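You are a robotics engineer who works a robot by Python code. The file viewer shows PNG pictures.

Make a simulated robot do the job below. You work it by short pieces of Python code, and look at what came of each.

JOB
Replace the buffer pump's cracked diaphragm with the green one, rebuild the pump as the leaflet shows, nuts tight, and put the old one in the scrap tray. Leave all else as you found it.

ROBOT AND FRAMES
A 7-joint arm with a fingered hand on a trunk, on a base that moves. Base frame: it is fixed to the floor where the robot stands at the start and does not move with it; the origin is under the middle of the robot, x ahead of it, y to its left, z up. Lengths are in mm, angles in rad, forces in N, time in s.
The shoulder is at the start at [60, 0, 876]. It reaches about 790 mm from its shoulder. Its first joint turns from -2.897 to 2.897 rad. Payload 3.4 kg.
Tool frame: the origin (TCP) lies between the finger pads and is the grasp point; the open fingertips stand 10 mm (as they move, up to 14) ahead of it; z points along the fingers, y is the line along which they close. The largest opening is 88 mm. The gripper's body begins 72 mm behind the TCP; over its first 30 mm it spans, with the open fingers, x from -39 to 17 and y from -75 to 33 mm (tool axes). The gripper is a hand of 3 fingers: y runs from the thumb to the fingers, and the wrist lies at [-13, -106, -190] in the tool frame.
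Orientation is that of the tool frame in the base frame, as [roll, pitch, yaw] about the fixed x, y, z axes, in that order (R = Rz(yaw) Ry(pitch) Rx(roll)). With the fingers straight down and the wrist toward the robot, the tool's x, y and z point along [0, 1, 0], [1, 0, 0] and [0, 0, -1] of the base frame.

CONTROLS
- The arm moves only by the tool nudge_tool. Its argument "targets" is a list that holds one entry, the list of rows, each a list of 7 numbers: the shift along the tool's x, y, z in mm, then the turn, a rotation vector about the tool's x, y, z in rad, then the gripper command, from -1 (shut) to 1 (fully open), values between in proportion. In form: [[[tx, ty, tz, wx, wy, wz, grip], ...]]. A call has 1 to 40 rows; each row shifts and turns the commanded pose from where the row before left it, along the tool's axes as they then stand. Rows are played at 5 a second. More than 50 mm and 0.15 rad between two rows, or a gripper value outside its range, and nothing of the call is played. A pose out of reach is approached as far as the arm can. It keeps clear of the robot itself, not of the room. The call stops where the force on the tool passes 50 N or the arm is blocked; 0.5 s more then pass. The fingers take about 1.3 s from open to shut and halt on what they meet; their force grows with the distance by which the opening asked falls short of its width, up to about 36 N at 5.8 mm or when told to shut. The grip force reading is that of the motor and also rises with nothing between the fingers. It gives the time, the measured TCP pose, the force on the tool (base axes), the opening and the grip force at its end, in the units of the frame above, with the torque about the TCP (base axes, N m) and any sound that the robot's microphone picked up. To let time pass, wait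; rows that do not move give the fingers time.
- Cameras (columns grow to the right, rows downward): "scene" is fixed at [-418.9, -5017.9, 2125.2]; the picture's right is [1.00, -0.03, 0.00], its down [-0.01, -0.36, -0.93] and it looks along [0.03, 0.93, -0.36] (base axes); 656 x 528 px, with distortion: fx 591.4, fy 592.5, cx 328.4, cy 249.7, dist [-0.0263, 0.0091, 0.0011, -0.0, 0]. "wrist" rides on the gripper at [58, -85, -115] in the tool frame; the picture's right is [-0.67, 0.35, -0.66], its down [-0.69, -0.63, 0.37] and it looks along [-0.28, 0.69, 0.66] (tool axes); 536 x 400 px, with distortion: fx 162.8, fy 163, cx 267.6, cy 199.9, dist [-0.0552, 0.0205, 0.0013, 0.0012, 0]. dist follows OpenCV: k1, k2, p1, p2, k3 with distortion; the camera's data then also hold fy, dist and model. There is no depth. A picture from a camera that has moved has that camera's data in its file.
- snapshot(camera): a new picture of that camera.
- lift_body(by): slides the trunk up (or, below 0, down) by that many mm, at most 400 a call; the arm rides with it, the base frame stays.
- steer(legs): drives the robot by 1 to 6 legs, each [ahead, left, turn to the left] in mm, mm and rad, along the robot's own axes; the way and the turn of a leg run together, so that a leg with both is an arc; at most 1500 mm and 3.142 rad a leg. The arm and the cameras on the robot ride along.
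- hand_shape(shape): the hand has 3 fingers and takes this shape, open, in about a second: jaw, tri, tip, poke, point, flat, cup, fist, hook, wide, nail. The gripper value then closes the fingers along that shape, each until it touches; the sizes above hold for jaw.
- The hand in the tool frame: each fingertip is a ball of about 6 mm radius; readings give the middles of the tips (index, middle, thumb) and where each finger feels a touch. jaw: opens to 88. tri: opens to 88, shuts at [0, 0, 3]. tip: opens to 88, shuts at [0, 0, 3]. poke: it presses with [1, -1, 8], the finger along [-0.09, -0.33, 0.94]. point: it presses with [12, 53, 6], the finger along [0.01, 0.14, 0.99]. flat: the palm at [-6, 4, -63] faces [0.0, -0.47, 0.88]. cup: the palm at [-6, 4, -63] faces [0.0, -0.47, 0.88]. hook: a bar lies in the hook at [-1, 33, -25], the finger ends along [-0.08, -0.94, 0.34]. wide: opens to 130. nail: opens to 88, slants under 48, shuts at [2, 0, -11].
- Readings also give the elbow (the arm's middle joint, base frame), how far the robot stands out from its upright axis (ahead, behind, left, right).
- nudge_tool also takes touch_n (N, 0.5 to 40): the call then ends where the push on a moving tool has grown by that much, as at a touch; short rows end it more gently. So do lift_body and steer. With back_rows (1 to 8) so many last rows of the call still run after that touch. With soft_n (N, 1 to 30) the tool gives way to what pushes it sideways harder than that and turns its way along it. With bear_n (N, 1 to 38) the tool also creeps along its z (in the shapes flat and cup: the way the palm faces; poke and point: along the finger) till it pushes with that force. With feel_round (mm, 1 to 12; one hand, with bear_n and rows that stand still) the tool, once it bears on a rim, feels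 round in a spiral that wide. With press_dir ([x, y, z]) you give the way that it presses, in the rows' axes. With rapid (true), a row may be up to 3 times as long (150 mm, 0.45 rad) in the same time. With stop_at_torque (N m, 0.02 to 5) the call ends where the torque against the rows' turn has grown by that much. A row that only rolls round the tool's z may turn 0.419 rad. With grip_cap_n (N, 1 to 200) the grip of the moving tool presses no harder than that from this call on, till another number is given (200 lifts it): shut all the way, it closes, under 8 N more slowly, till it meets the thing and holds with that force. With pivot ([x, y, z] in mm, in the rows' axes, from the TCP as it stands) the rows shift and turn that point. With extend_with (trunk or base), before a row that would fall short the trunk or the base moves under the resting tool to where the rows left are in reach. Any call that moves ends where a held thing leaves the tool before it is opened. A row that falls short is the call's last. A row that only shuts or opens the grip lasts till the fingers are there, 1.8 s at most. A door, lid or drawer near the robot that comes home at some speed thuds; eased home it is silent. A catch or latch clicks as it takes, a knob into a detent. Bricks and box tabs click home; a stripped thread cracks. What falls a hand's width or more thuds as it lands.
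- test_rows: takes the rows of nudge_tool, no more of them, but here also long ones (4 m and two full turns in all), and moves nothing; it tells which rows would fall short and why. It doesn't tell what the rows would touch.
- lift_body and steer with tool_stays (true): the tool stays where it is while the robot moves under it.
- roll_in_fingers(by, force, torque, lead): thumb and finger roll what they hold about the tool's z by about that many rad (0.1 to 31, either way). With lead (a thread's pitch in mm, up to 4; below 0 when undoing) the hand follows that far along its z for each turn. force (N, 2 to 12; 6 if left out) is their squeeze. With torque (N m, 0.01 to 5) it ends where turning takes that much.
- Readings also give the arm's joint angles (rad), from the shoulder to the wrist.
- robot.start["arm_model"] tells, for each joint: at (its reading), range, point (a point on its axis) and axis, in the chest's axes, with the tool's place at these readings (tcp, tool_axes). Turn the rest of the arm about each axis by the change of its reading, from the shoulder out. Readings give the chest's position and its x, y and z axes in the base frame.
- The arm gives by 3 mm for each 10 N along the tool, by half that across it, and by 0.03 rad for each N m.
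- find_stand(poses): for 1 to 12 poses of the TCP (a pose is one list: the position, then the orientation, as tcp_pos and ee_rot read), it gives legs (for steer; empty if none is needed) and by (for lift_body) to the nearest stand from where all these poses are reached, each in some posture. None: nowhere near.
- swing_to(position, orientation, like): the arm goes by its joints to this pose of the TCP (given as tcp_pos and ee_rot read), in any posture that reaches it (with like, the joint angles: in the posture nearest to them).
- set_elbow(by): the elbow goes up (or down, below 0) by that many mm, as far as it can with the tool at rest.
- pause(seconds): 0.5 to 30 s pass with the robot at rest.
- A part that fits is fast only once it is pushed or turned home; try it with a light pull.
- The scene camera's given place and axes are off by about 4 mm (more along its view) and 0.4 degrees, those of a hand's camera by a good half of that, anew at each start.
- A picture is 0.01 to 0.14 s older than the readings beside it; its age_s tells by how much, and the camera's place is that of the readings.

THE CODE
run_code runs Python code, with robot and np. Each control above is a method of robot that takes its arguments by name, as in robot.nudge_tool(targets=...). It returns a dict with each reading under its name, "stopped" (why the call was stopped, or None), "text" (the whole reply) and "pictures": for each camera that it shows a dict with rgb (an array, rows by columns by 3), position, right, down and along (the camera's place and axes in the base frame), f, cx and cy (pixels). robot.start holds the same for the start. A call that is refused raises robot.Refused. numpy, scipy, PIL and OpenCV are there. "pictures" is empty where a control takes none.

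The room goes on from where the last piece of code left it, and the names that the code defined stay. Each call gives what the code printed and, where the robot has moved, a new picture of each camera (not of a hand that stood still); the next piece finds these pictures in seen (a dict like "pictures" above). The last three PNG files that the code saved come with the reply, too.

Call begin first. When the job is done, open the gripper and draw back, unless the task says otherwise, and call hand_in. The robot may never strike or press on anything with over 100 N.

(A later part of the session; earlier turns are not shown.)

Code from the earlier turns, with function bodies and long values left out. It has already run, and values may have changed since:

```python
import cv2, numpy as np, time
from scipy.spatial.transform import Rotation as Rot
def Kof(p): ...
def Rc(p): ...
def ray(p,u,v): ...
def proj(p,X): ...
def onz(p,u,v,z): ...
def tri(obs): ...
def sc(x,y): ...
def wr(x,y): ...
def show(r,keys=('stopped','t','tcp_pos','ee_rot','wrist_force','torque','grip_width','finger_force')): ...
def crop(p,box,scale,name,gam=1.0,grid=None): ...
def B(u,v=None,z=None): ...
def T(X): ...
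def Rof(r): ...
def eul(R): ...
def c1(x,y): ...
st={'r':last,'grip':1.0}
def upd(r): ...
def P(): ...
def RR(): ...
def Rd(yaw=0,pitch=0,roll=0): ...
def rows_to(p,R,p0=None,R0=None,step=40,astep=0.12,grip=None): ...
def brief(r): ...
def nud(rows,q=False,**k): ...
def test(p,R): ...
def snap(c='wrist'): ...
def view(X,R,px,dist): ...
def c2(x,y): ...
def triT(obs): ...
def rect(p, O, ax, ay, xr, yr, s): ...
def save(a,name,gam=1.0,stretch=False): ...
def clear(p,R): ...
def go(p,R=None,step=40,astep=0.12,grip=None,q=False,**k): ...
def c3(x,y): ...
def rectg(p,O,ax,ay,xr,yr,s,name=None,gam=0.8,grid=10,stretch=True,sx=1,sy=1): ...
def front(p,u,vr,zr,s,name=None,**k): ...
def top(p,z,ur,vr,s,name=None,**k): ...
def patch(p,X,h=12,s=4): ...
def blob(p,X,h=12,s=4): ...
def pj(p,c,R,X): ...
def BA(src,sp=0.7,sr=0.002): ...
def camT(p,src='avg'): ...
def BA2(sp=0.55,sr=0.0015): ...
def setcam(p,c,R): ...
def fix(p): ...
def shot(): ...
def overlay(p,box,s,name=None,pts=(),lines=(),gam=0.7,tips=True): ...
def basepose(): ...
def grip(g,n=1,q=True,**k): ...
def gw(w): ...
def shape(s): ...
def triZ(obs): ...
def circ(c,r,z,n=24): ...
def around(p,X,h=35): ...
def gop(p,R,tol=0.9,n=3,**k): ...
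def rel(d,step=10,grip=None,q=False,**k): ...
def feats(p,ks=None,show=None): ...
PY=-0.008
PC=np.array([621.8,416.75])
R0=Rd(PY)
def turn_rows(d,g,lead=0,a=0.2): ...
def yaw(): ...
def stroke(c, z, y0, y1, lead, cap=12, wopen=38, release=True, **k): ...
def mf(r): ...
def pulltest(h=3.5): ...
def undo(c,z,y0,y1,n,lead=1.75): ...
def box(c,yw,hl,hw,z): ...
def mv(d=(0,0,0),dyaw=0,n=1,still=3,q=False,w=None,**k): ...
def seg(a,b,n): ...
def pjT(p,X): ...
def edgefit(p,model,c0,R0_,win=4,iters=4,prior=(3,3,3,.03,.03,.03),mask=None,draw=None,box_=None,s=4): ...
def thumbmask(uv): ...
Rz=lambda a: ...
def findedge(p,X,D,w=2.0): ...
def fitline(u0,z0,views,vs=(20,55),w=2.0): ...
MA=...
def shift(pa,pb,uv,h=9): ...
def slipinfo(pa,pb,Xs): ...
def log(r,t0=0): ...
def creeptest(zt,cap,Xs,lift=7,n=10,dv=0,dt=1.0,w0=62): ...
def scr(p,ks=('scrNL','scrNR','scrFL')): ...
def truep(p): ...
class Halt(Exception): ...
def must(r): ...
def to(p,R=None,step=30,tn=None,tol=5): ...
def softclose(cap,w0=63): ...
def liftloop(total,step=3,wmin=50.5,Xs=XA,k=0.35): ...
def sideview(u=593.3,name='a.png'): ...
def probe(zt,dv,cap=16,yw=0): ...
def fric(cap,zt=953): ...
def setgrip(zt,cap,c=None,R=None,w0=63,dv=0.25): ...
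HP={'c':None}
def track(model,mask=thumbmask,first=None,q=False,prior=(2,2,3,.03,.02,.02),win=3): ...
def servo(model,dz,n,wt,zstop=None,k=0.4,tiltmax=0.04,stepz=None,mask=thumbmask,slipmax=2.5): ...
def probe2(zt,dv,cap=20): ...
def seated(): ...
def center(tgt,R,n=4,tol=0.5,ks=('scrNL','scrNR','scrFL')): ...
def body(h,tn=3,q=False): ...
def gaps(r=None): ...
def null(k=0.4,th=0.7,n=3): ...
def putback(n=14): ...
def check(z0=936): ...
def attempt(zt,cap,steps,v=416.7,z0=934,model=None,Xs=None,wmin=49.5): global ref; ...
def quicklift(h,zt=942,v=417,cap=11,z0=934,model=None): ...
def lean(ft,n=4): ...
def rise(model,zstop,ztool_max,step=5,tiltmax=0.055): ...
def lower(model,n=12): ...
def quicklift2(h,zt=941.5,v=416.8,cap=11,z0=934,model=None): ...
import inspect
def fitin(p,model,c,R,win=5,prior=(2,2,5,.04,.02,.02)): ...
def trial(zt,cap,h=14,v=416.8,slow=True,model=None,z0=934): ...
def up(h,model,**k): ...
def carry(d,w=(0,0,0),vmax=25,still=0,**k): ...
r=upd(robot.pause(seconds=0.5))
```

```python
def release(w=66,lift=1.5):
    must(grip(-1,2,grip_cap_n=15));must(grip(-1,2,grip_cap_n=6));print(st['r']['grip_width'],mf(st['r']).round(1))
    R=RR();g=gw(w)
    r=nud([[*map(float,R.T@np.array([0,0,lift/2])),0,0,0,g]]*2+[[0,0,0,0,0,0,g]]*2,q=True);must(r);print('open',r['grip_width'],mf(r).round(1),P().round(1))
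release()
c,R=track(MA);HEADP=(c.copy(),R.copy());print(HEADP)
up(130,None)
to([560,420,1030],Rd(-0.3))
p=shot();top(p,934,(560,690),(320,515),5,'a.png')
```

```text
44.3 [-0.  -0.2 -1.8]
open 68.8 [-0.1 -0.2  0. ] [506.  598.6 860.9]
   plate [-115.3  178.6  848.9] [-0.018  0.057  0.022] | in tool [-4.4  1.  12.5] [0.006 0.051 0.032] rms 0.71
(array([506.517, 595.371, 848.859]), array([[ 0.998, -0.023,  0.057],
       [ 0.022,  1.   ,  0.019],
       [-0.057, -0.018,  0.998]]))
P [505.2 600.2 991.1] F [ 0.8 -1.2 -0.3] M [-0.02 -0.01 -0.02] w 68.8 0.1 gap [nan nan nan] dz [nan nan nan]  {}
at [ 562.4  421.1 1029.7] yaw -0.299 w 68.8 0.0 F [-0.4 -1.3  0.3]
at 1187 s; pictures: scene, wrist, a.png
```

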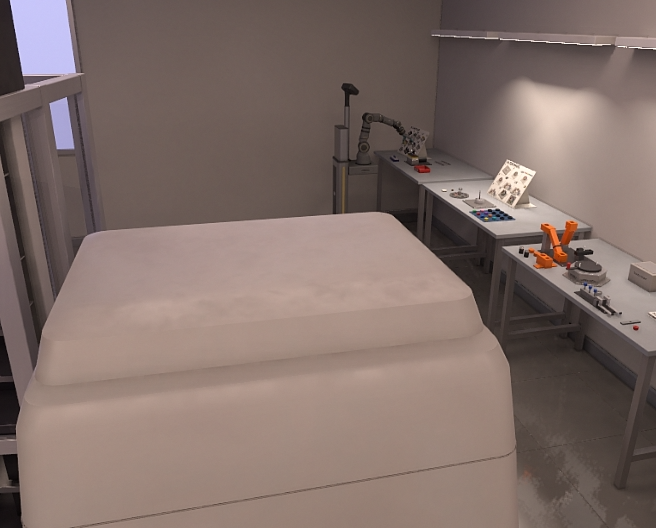

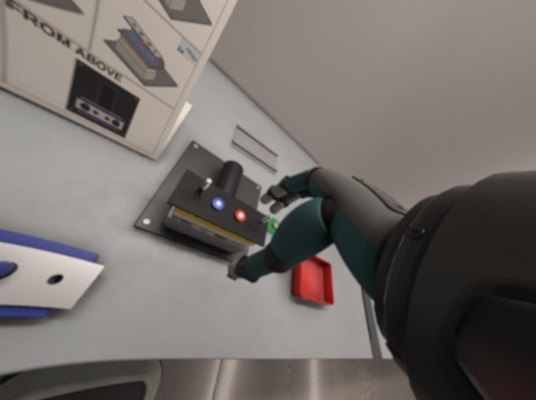

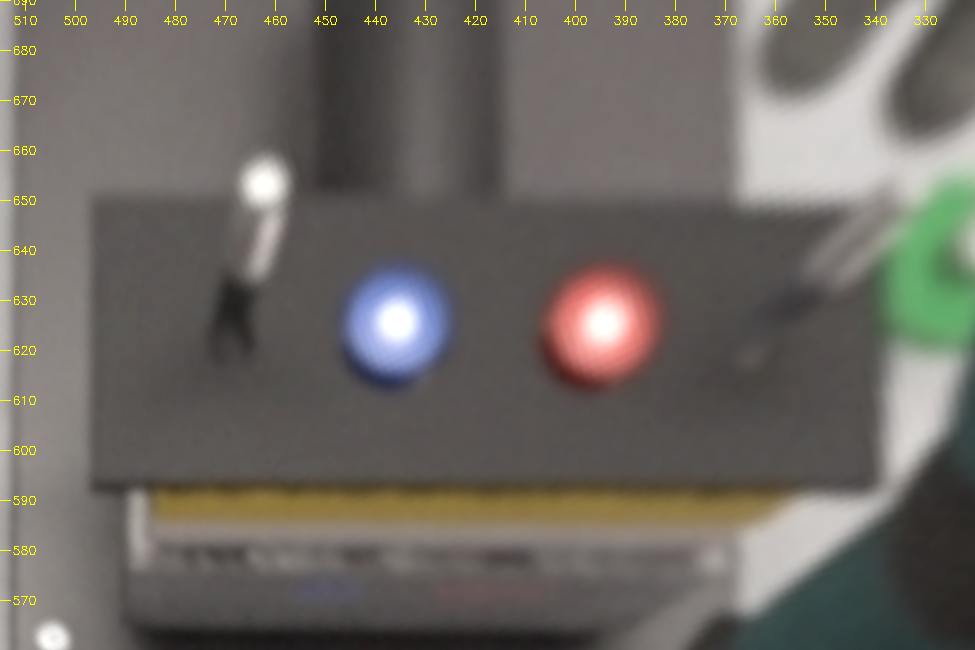

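```python
to([640,390,1010],Rd(-0.3))
p1=shot();crop(p1,(130,120,340,330),5,'a.png') if False else None
save(overlay(p1,(110,130,340,340),4,tips=False),'a.png')
to([640,430,1010],Rd(-1.1))
p2=shot();save(overlay(p2,(110,130,340,340),4,tips=False),'b.png')
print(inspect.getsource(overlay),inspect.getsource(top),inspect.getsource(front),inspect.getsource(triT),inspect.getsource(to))
```

```text
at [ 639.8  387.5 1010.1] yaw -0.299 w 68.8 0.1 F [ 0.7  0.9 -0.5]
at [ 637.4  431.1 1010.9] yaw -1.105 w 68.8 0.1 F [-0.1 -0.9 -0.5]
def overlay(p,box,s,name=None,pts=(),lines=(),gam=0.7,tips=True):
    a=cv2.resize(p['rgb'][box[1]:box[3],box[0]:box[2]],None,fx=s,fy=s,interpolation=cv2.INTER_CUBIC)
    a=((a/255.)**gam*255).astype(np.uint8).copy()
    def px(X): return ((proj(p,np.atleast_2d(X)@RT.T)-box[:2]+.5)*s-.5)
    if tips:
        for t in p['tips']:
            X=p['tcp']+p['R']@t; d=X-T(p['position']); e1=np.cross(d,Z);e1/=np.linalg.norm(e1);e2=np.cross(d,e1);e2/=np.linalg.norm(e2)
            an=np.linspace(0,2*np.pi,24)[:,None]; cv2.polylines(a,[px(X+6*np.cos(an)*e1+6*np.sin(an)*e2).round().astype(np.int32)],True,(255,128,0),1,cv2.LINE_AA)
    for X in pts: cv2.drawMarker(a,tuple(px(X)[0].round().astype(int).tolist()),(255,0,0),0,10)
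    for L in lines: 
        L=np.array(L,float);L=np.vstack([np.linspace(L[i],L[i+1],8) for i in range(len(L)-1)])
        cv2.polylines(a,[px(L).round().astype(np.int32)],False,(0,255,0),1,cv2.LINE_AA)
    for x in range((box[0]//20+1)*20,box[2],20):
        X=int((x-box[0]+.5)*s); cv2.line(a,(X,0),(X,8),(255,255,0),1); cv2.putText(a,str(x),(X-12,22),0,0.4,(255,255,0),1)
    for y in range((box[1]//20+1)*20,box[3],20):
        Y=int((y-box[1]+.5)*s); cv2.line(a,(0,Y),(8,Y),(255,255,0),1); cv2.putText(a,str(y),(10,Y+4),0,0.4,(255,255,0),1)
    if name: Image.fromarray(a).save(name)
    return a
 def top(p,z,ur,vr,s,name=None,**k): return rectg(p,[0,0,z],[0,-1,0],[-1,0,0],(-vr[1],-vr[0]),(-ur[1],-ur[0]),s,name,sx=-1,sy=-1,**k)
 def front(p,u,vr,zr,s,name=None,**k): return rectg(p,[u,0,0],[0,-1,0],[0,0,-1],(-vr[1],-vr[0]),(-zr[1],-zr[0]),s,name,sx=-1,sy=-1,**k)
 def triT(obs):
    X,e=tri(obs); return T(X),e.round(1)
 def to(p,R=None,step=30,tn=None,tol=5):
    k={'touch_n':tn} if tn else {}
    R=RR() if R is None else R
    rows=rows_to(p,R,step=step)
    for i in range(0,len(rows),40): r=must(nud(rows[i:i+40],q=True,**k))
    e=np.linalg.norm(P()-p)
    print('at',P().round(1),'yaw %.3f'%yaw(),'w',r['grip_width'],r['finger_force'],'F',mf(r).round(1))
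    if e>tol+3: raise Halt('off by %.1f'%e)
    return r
at 1190 s; pictures: scene, wrist, a.png, b.png
```

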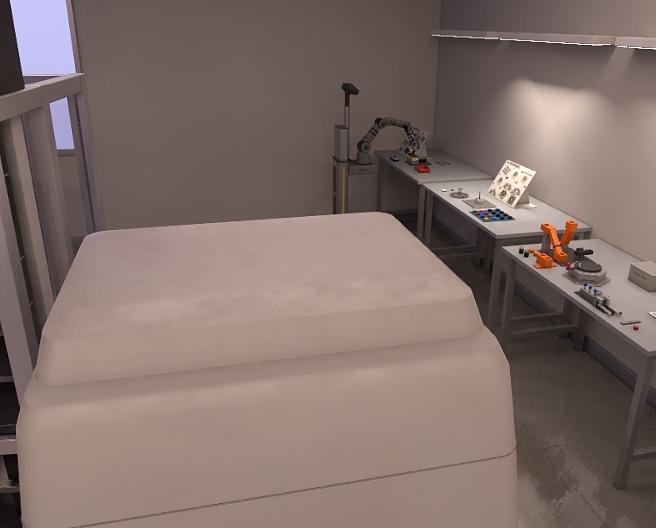

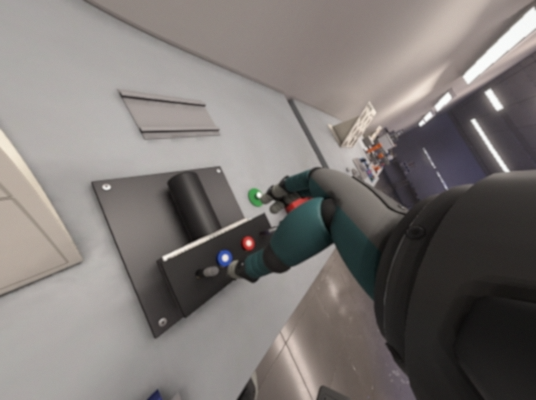

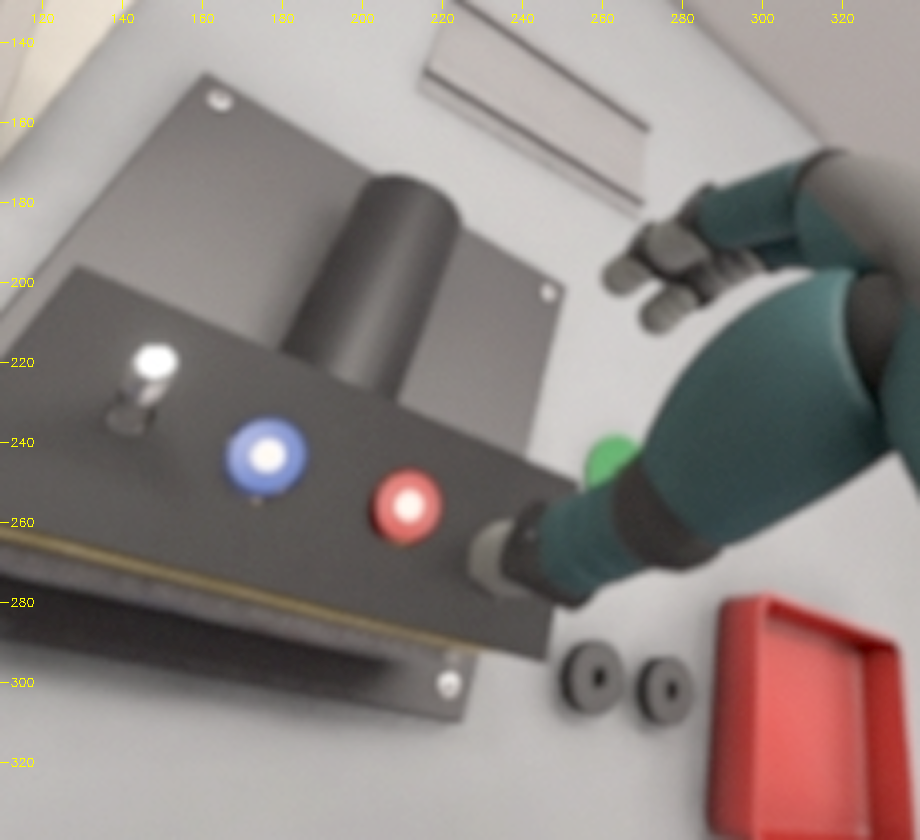

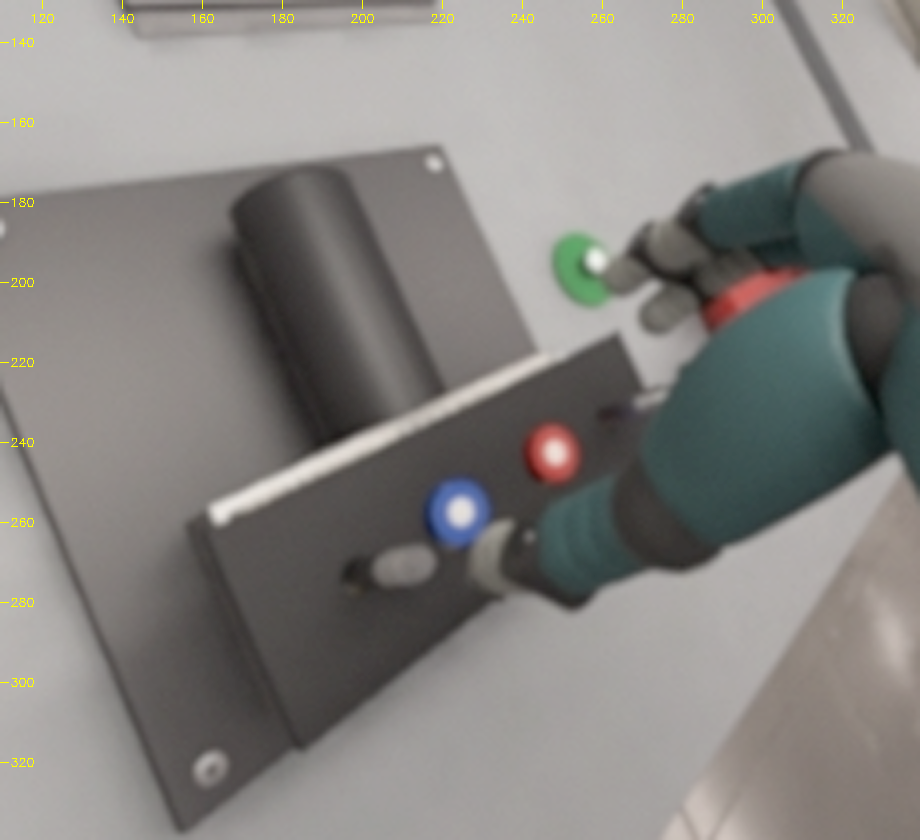

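```python
MG=seg([-29,76,18],[-29,-76,18],30)+seg([29,76,18],[29,-76,18],30)+seg([-26,79,18],[26,79,18],10)+seg([-26,-79,18],[26,-79,18],10)
for p_ in (p1,p2):
    c,R,rms,a=edgefit(p_,MG,[*PC,916],Rz(PY),win=3,iters=6,prior=(2,2,2,.01,.01,.02),mask=thumbmask,draw=True,s=4,box_=(100,130,340,340))
    print((c-[*PC,0]).round(1),Rot.from_matrix(R).as_rotvec().round(3),rms, scr(p_) if p_ is p1 else '')
to([PC[0],417,1005],R0)
must(grip(gw(70),2))
to([PC[0],417,950],R0,tn=4)
center([PC[0],417.0,945],R0)
MY=MG+seg([-29,62,0],[-29,-62,0],26)+seg([-29,65,2],[-29,65,10],3)
c,R=track(MY,first=(np.array([*PC,916]),Rz(PY)))
save(HP['a'],'a.png')
```

```text
[ -0.9   0.4 917.5] [ 0.002  0.021 -0.005] 0.09933966207298904 [ 0.425 -0.075]
[ -0.8  -0.6 914.2] [ 0.002  0.    -0.011] 0.09100811403647484 
at [ 621.4  417.2 1005.5] yaw -0.006 w 68.8 0.1 F [-0.5  0.1 -0.1]
at [624.2 415.5 949.8] yaw -0.006 w 72.6 0.0 F [-0.3  0.4 -0.4]
centred [622.1 416.9] 944.9 yaw -0.007
   plate [ -0.3  -0.1 916. ] [-0.039 -0.073 -0.021] | in tool [ 0.1  0.4 28.9] [-0.043 -0.075 -0.015] rms 0.19
at 1199 s; pictures: scene, wrist, a.png
```

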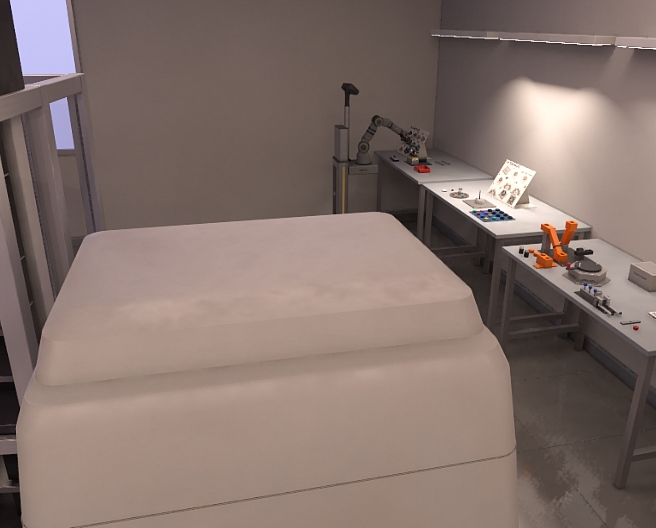

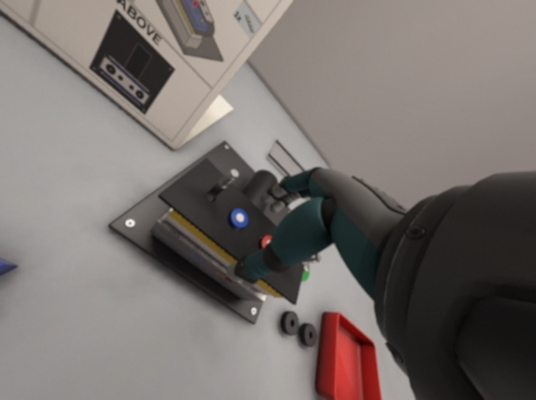

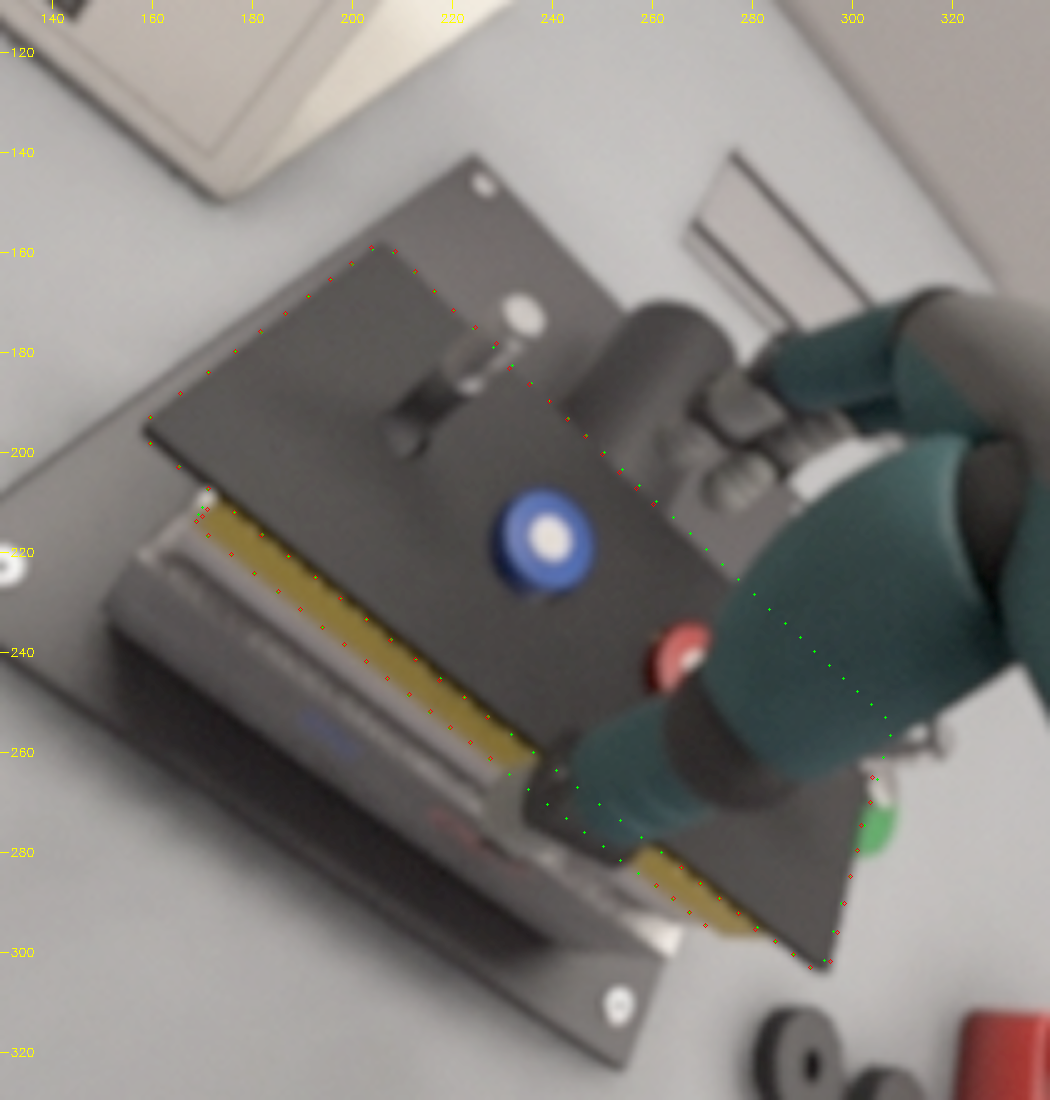

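```python
MG=seg([-29,76,16],[-29,-76,16],30)+seg([29,76,18],[29,-76,18],30)+seg([-26,79,18],[26,79,18],10)+seg([-26,-79,18],[26,-79,18],10)
MY=MG+seg([-29,62,0],[-29,-62,0],26)+seg([-29,-65,2],[-29,-65,12],4)
c,R=track(MY,first=(np.array([*PC,916]),Rz(PY)))
up(-21,None,touch_n=4)
center([PC[0],417.0,923.5],R0)
c,R=track(MY,first=(np.array([*PC,916]),Rz(PY)))
save(HP['a'],'a.png');print(scr(HP['p']),st['r']['trunk travel left (down, up)'])
```

```text
plate [ -0.8  -0.1 916.4] [-0.029 -0.036 -0.018] | in tool [ 0.1 -0.1 28.5] [-0.034 -0.038 -0.012] rms 0.19
P [620.9 417.1 923.5] F [ 0.4 -0.1 -0.6] M [-0.   -0.01 -0.02] w 72.6 0.0 gap [nan nan nan] dz [nan nan nan]  {}
centred [621.5 416.8] 924.6 yaw -0.007
   plate [ -0.8   1.9 917.7] [-0.032 -0.032 -0.021] | in tool [ 2.1 -0.4  6.9] [-0.034 -0.032 -0.015] rms 0.20
[-0.061 -0.278] [-494.0, 96.0]
at 1203 s; pictures: scene, wrist, a.png
```

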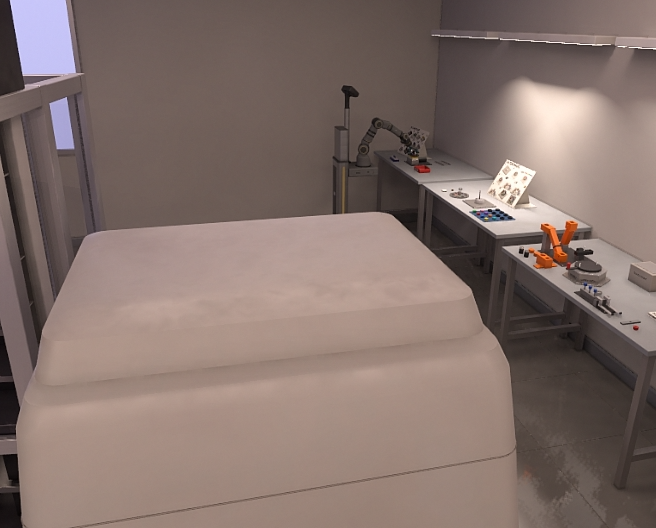

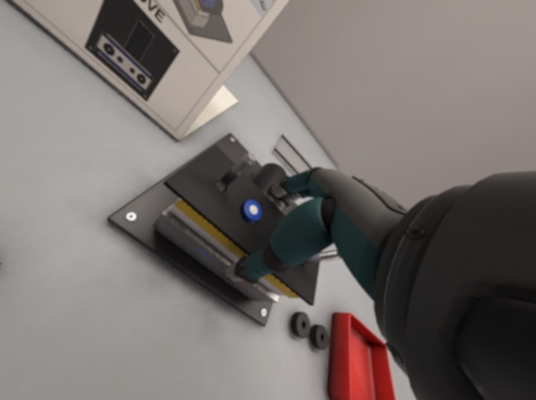

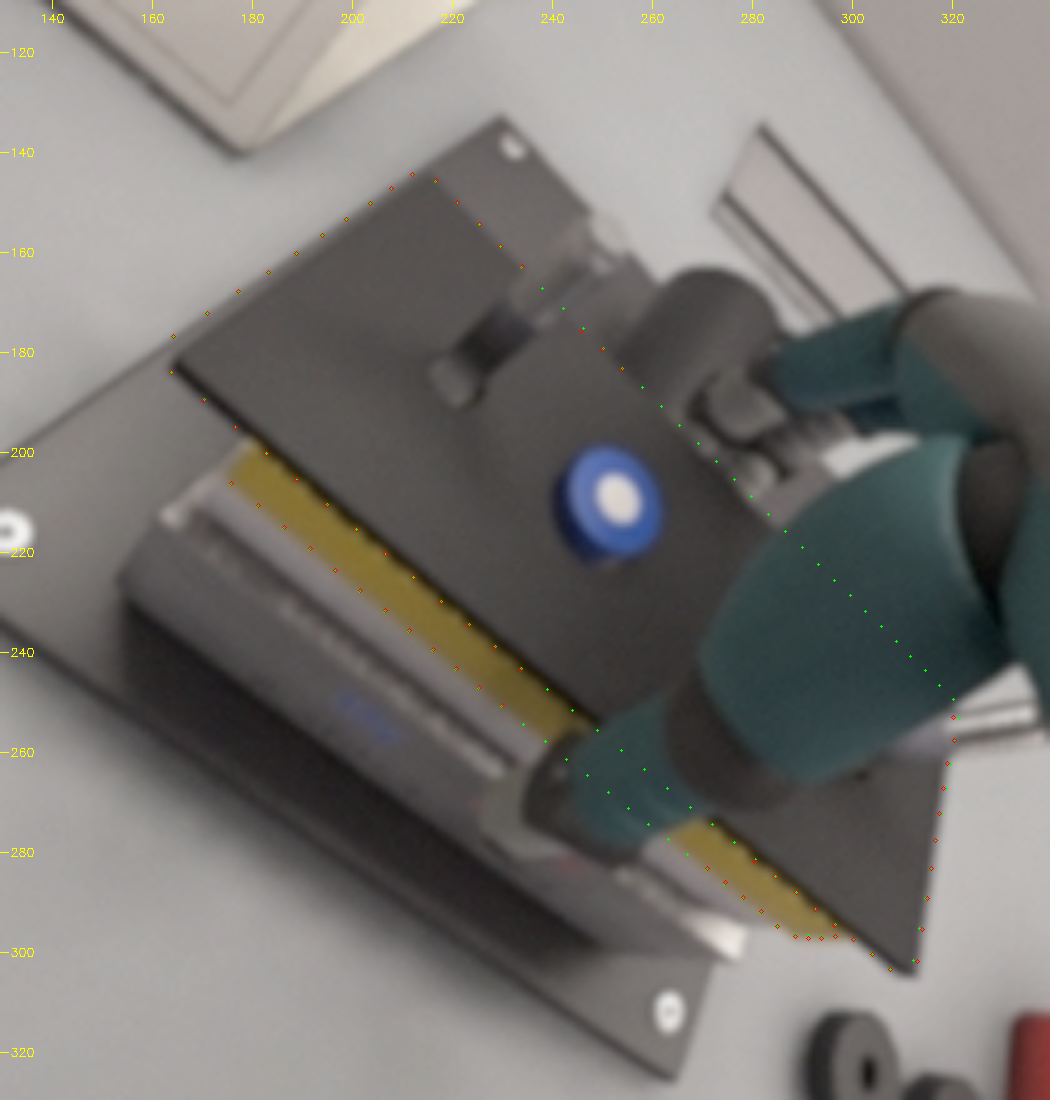

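```python
p=HP['p']
front(p,592.9,(335,500),(885,945),6,'a.png',grid=5)
top(p,934,(580,665),(325,510),5.5,'b.png',grid=5)
```

```text
at 1203 s; pictures: a.png, b.png
```

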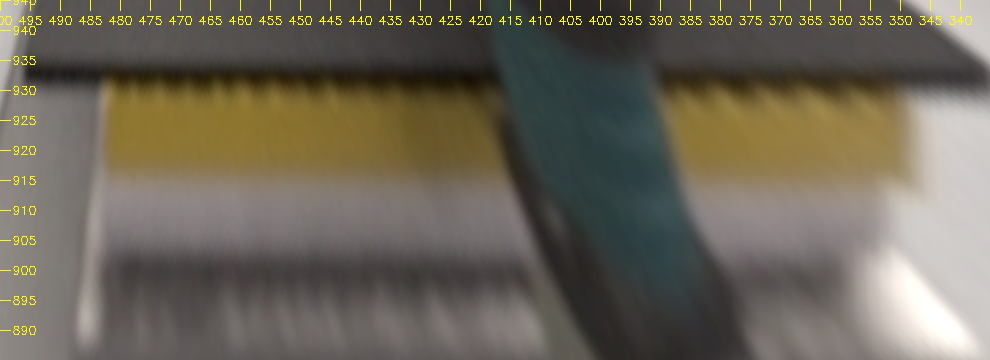

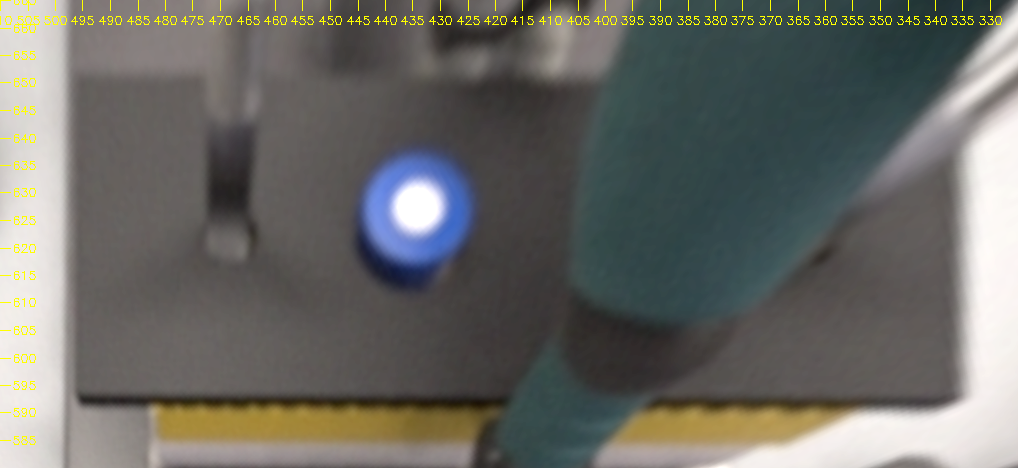

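```python
MG=seg([-29,76,16],[-29,-76,16],30)+seg([29,76,18],[29,-76,18],30)+seg([-26,-80,18],[26,-80,18],10)
MY=MG+seg([-29,62,0],[-29,-62,0],26)+seg([-29,-66,2],[-29,-66,12],4)+seg([-29,65.5,2],[-29,65.5,12],4)
softclose(22)
null(k=0.35,th=0.8,n=5);print(gaps())
c,R=track(MY,first=(np.array([*PC,916]),Rz(PY)))
save(HP['a'],'a.png')
```

```text
t 1211.0 F [ 1.7  0.6 -0. ] w 46.0 22.0 [[6.7, 30.3, 2.6], [-7.3, 29.0, 3.1], [-0.3, -32.4, 3.0]] [[7.1, 27.4, 2.8], [-6.9, 28.6, 3.5], [-0.2, -31.0, 3.4]]
P [624.3 417.  925.2] yaw -0.007 z [0.003 0.001] F [1.1 1.1 0.3] M [-0.   -0.07  0.  ] w 45.5 22.4 {} 
P [624.1 416.  923.8] yaw -0.007 z [0.003 0.001] F [-0.6  0.3  0.5] M [-0.01  0.03 -0.01] w 45.4 21.8 {} 
gap [3.5 1.8 1.2] dz [-0.8  0.  -0.2]
   plate [  0.7  -0.2 916.3] [-0.004 -0.026 -0.008] | in tool [ 0.3 -1.4  7.6] [-0.005 -0.024 -0.   ] rms 0.21
at 1213 s; pictures: scene, wrist, a.png
```

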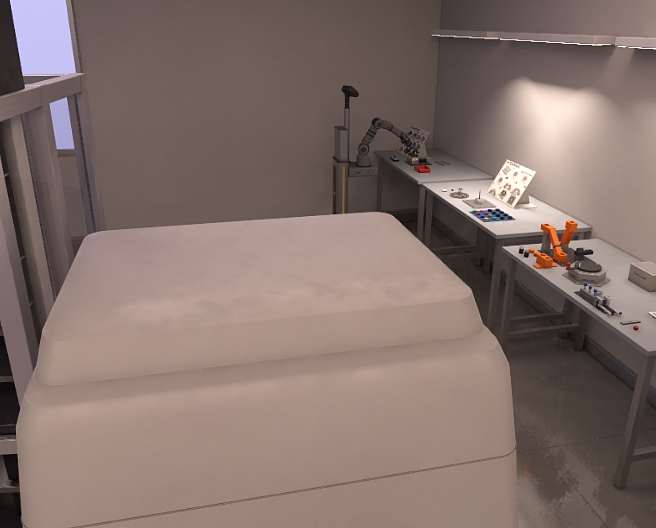

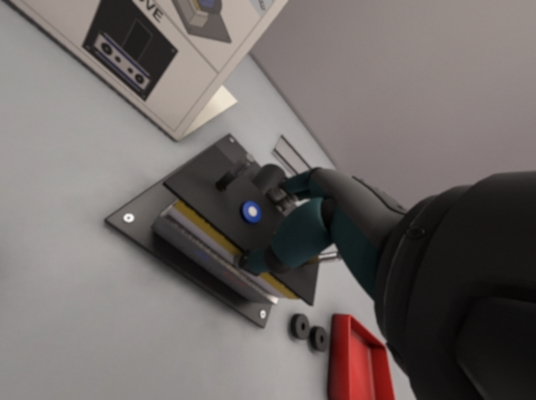

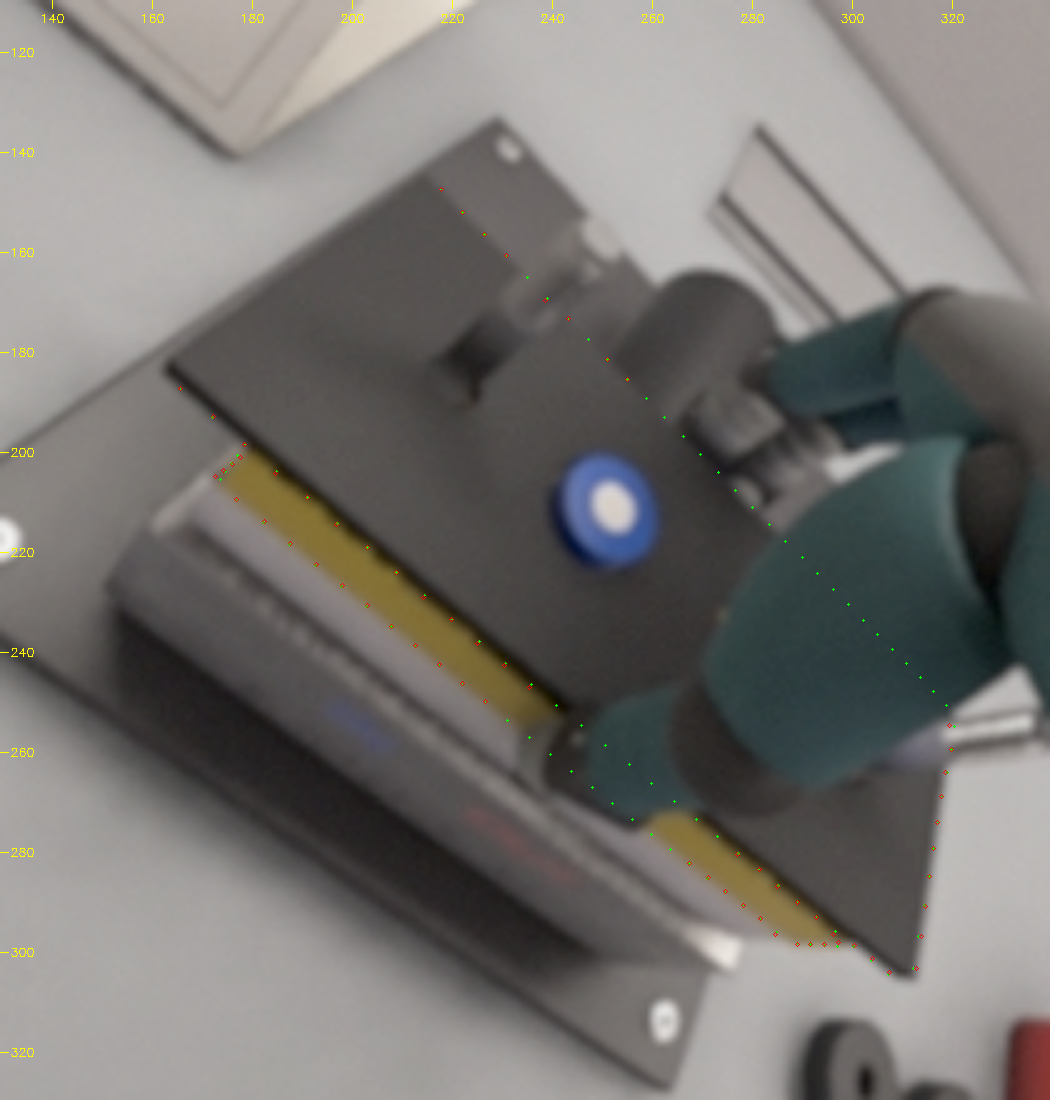

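```python
print(st['r']['trunk travel left (down, up)'])
up(14,MY)
save(HP['a'],'a.png')
```

```text
[-494.0, 96.0]
P [624.5 416.5 937.8] F [ 0.   0.6 -1.7] M [-0.03  0.03 -0.03] w 44.1 21.8 gap [4.  2.1 1.1] dz [-0.6  0.2 -0.8]  {}
   plate [  0.2  -0.2 930. ] [ 0.033 -0.024  0.013] | in tool [-0.5 -2.9  7.3] [ 0.032 -0.023  0.02 ] rms 0.17
at 1214 s; pictures: scene, wrist, a.png
```

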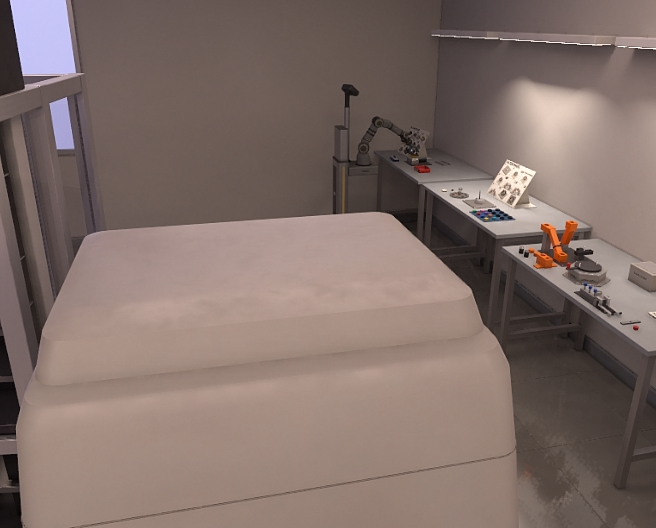

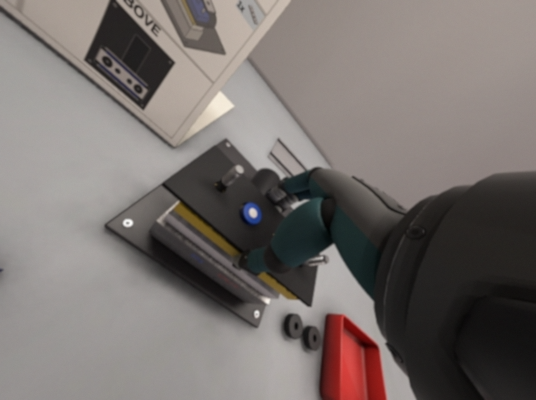

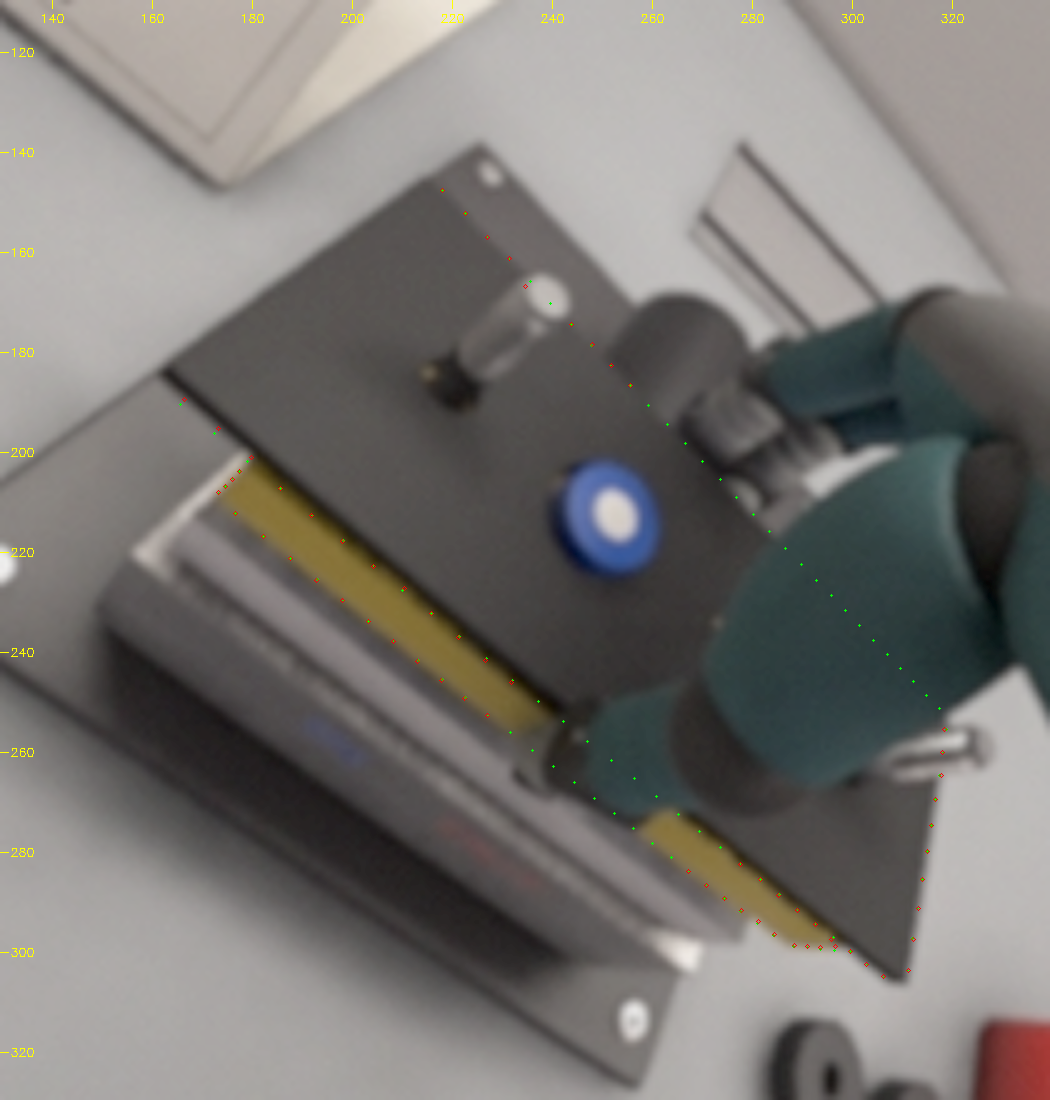

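```python
up(62,MY)
save(HP['a'],'a.png')
```

```text
P [625.  415.8 998. ] F [-0.7 -0.4 -1.9] M [-0.01  0.02 -0.01] w 40.1 21.9 gap [0.9 0.3 0. ] dz [ 1.3 -1.4 -0.3]  {}
   plate [  1.4  -0.5 991.6] [ 0.1   -0.101 -0.014] | in tool [-0.2 -1.5  7.3] [ 0.099 -0.099 -0.008] rms 0.29
at 1215 s; pictures: scene, wrist, a.png
```

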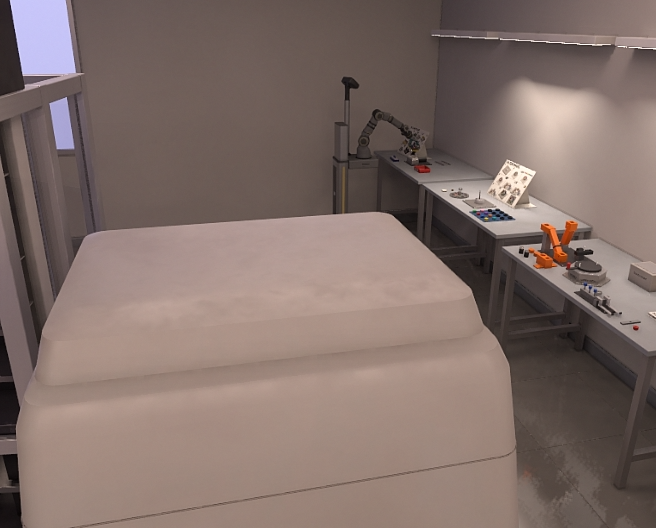

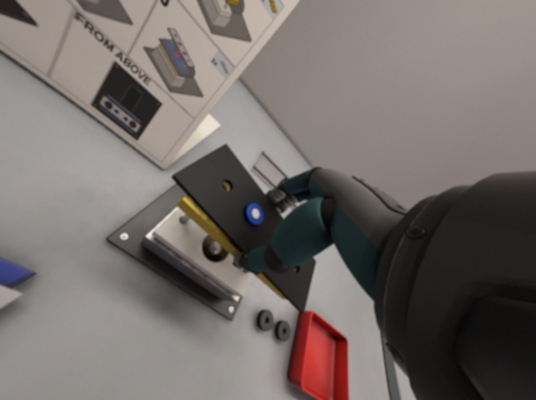

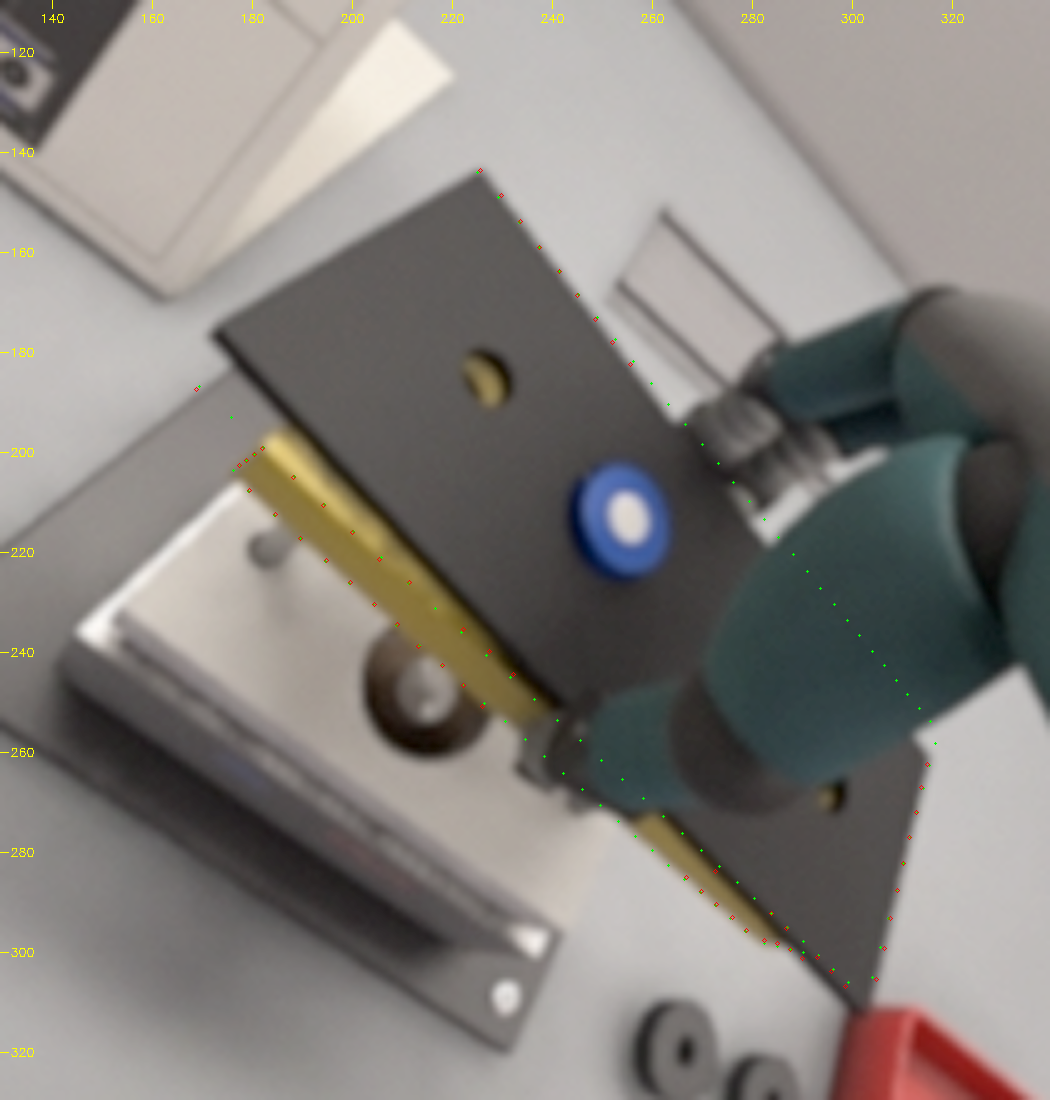

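```python
up(8,None)
must(carry([505-P()[0],430-P()[1],0],w=[-0.09,0,0],vmax=25))
up(-122,None)
MYY=seg([-29,62,0],[-29,-62,0],26)+seg([-29,-66,2],[-29,-66,12],4)+seg([-29,65.5,2],[-29,65.5,14],5)
p=shot();save(overlay(p,(130,110,340,330),5,tips=False),'a.png')
```

```text
P [ 624.6  415.4 1007.5] F [-0.1 -0.4 -1.5] M [-0.   -0.02  0.02] w 40.0 22.5 gap [1.3 0.9 0.5] dz [ 0.7 -0.8  0.6]  {}
P [ 505.5  431.2 1008.7] yaw -0.008 F [ 0.3 -0.5 -0.9] w 40.2  {}
P [504.8 430.9 886.4] F [-1.1  0.7 -1.8] M [ 0.   -0.03  0.01] w 40.2 22.3 gap [0.7 0.1 0. ] dz [ 0.1 -0.6  0. ]  {}
at 1220 s; pictures: scene, wrist, a.png
```

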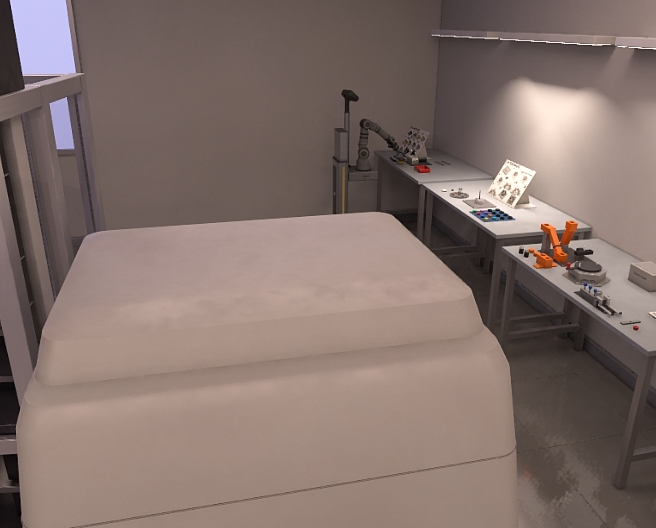

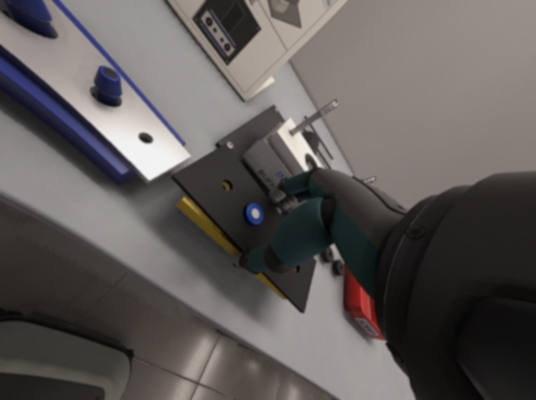

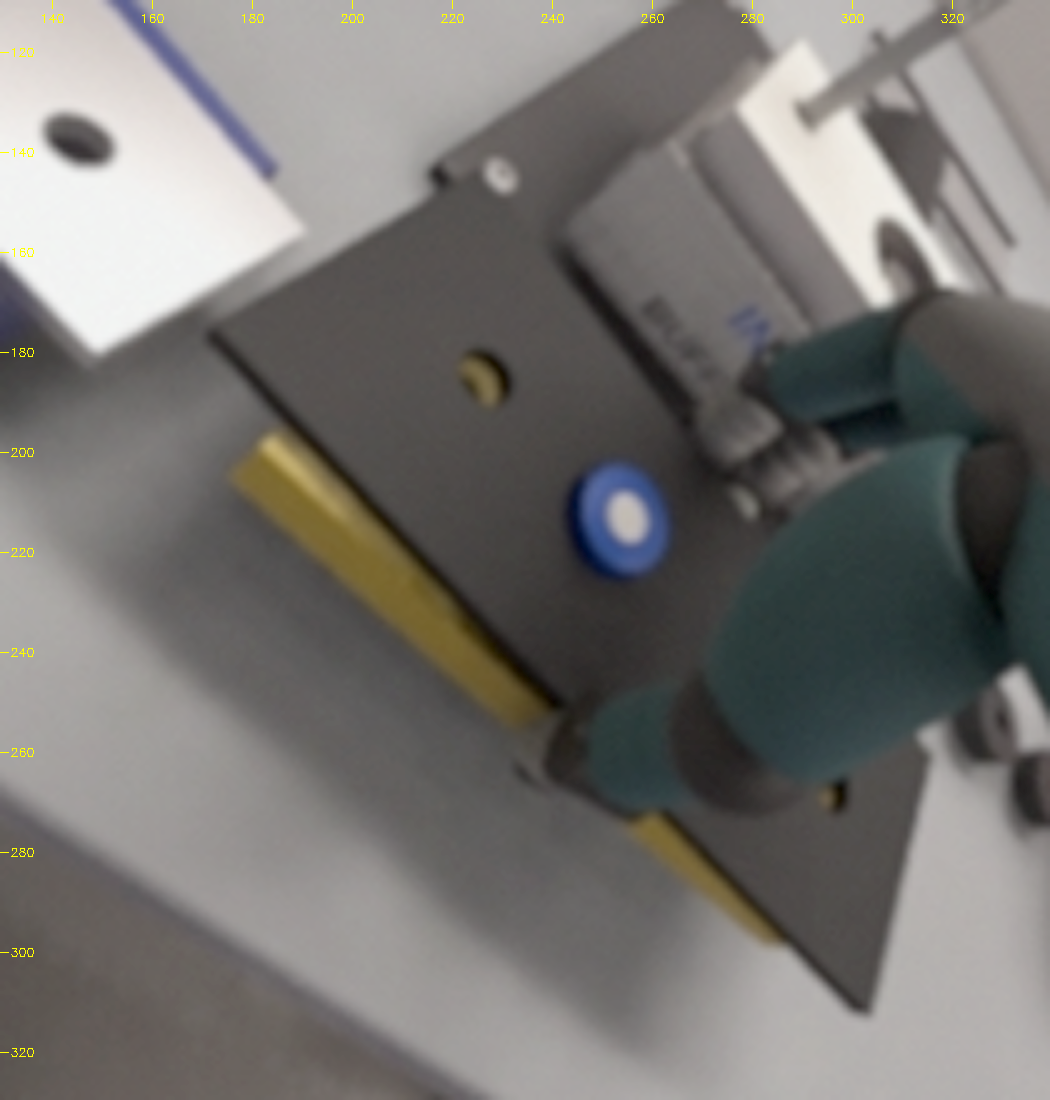

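```python
must(carry([0,-13,0]))
up(-18,None)
up(-14,None,touch_n=2.5)
r=upd(robot.pause(seconds=0.5));print(mf(r),P())
p=shot();save(overlay(p,(130,110,340,330),5,tips=False),'a.png')
```

```text
P [503.6 417.  887.5] yaw -0.008 F [-0.2 -0.4 -1.7] w 40.2  {}
P [503.9 418.3 869.4] F [ 0.2 -0.6 -2.1] M [ 0.02 -0.02 -0.01] w 40.2 21.1 gap [0.1 1.  0.1] dz [ 0.8 -1.  -0.5]  {}
STOP P [504.6 417.5 860.2] F [-0.5 -0.7 -0.4] M [-0.01 -0.02  0.  ] w 39.5 21.9 gap [0.1 0.9 0.3] dz [-0.9  0.  -0.7] the force on the tool changed by as much as was asked; the commanded pose is now the measured one {}
[-0.313  0.353 -1.52 ] [504.376 417.326 860.3  ]
at 1224 s; pictures: scene, wrist, a.png
```

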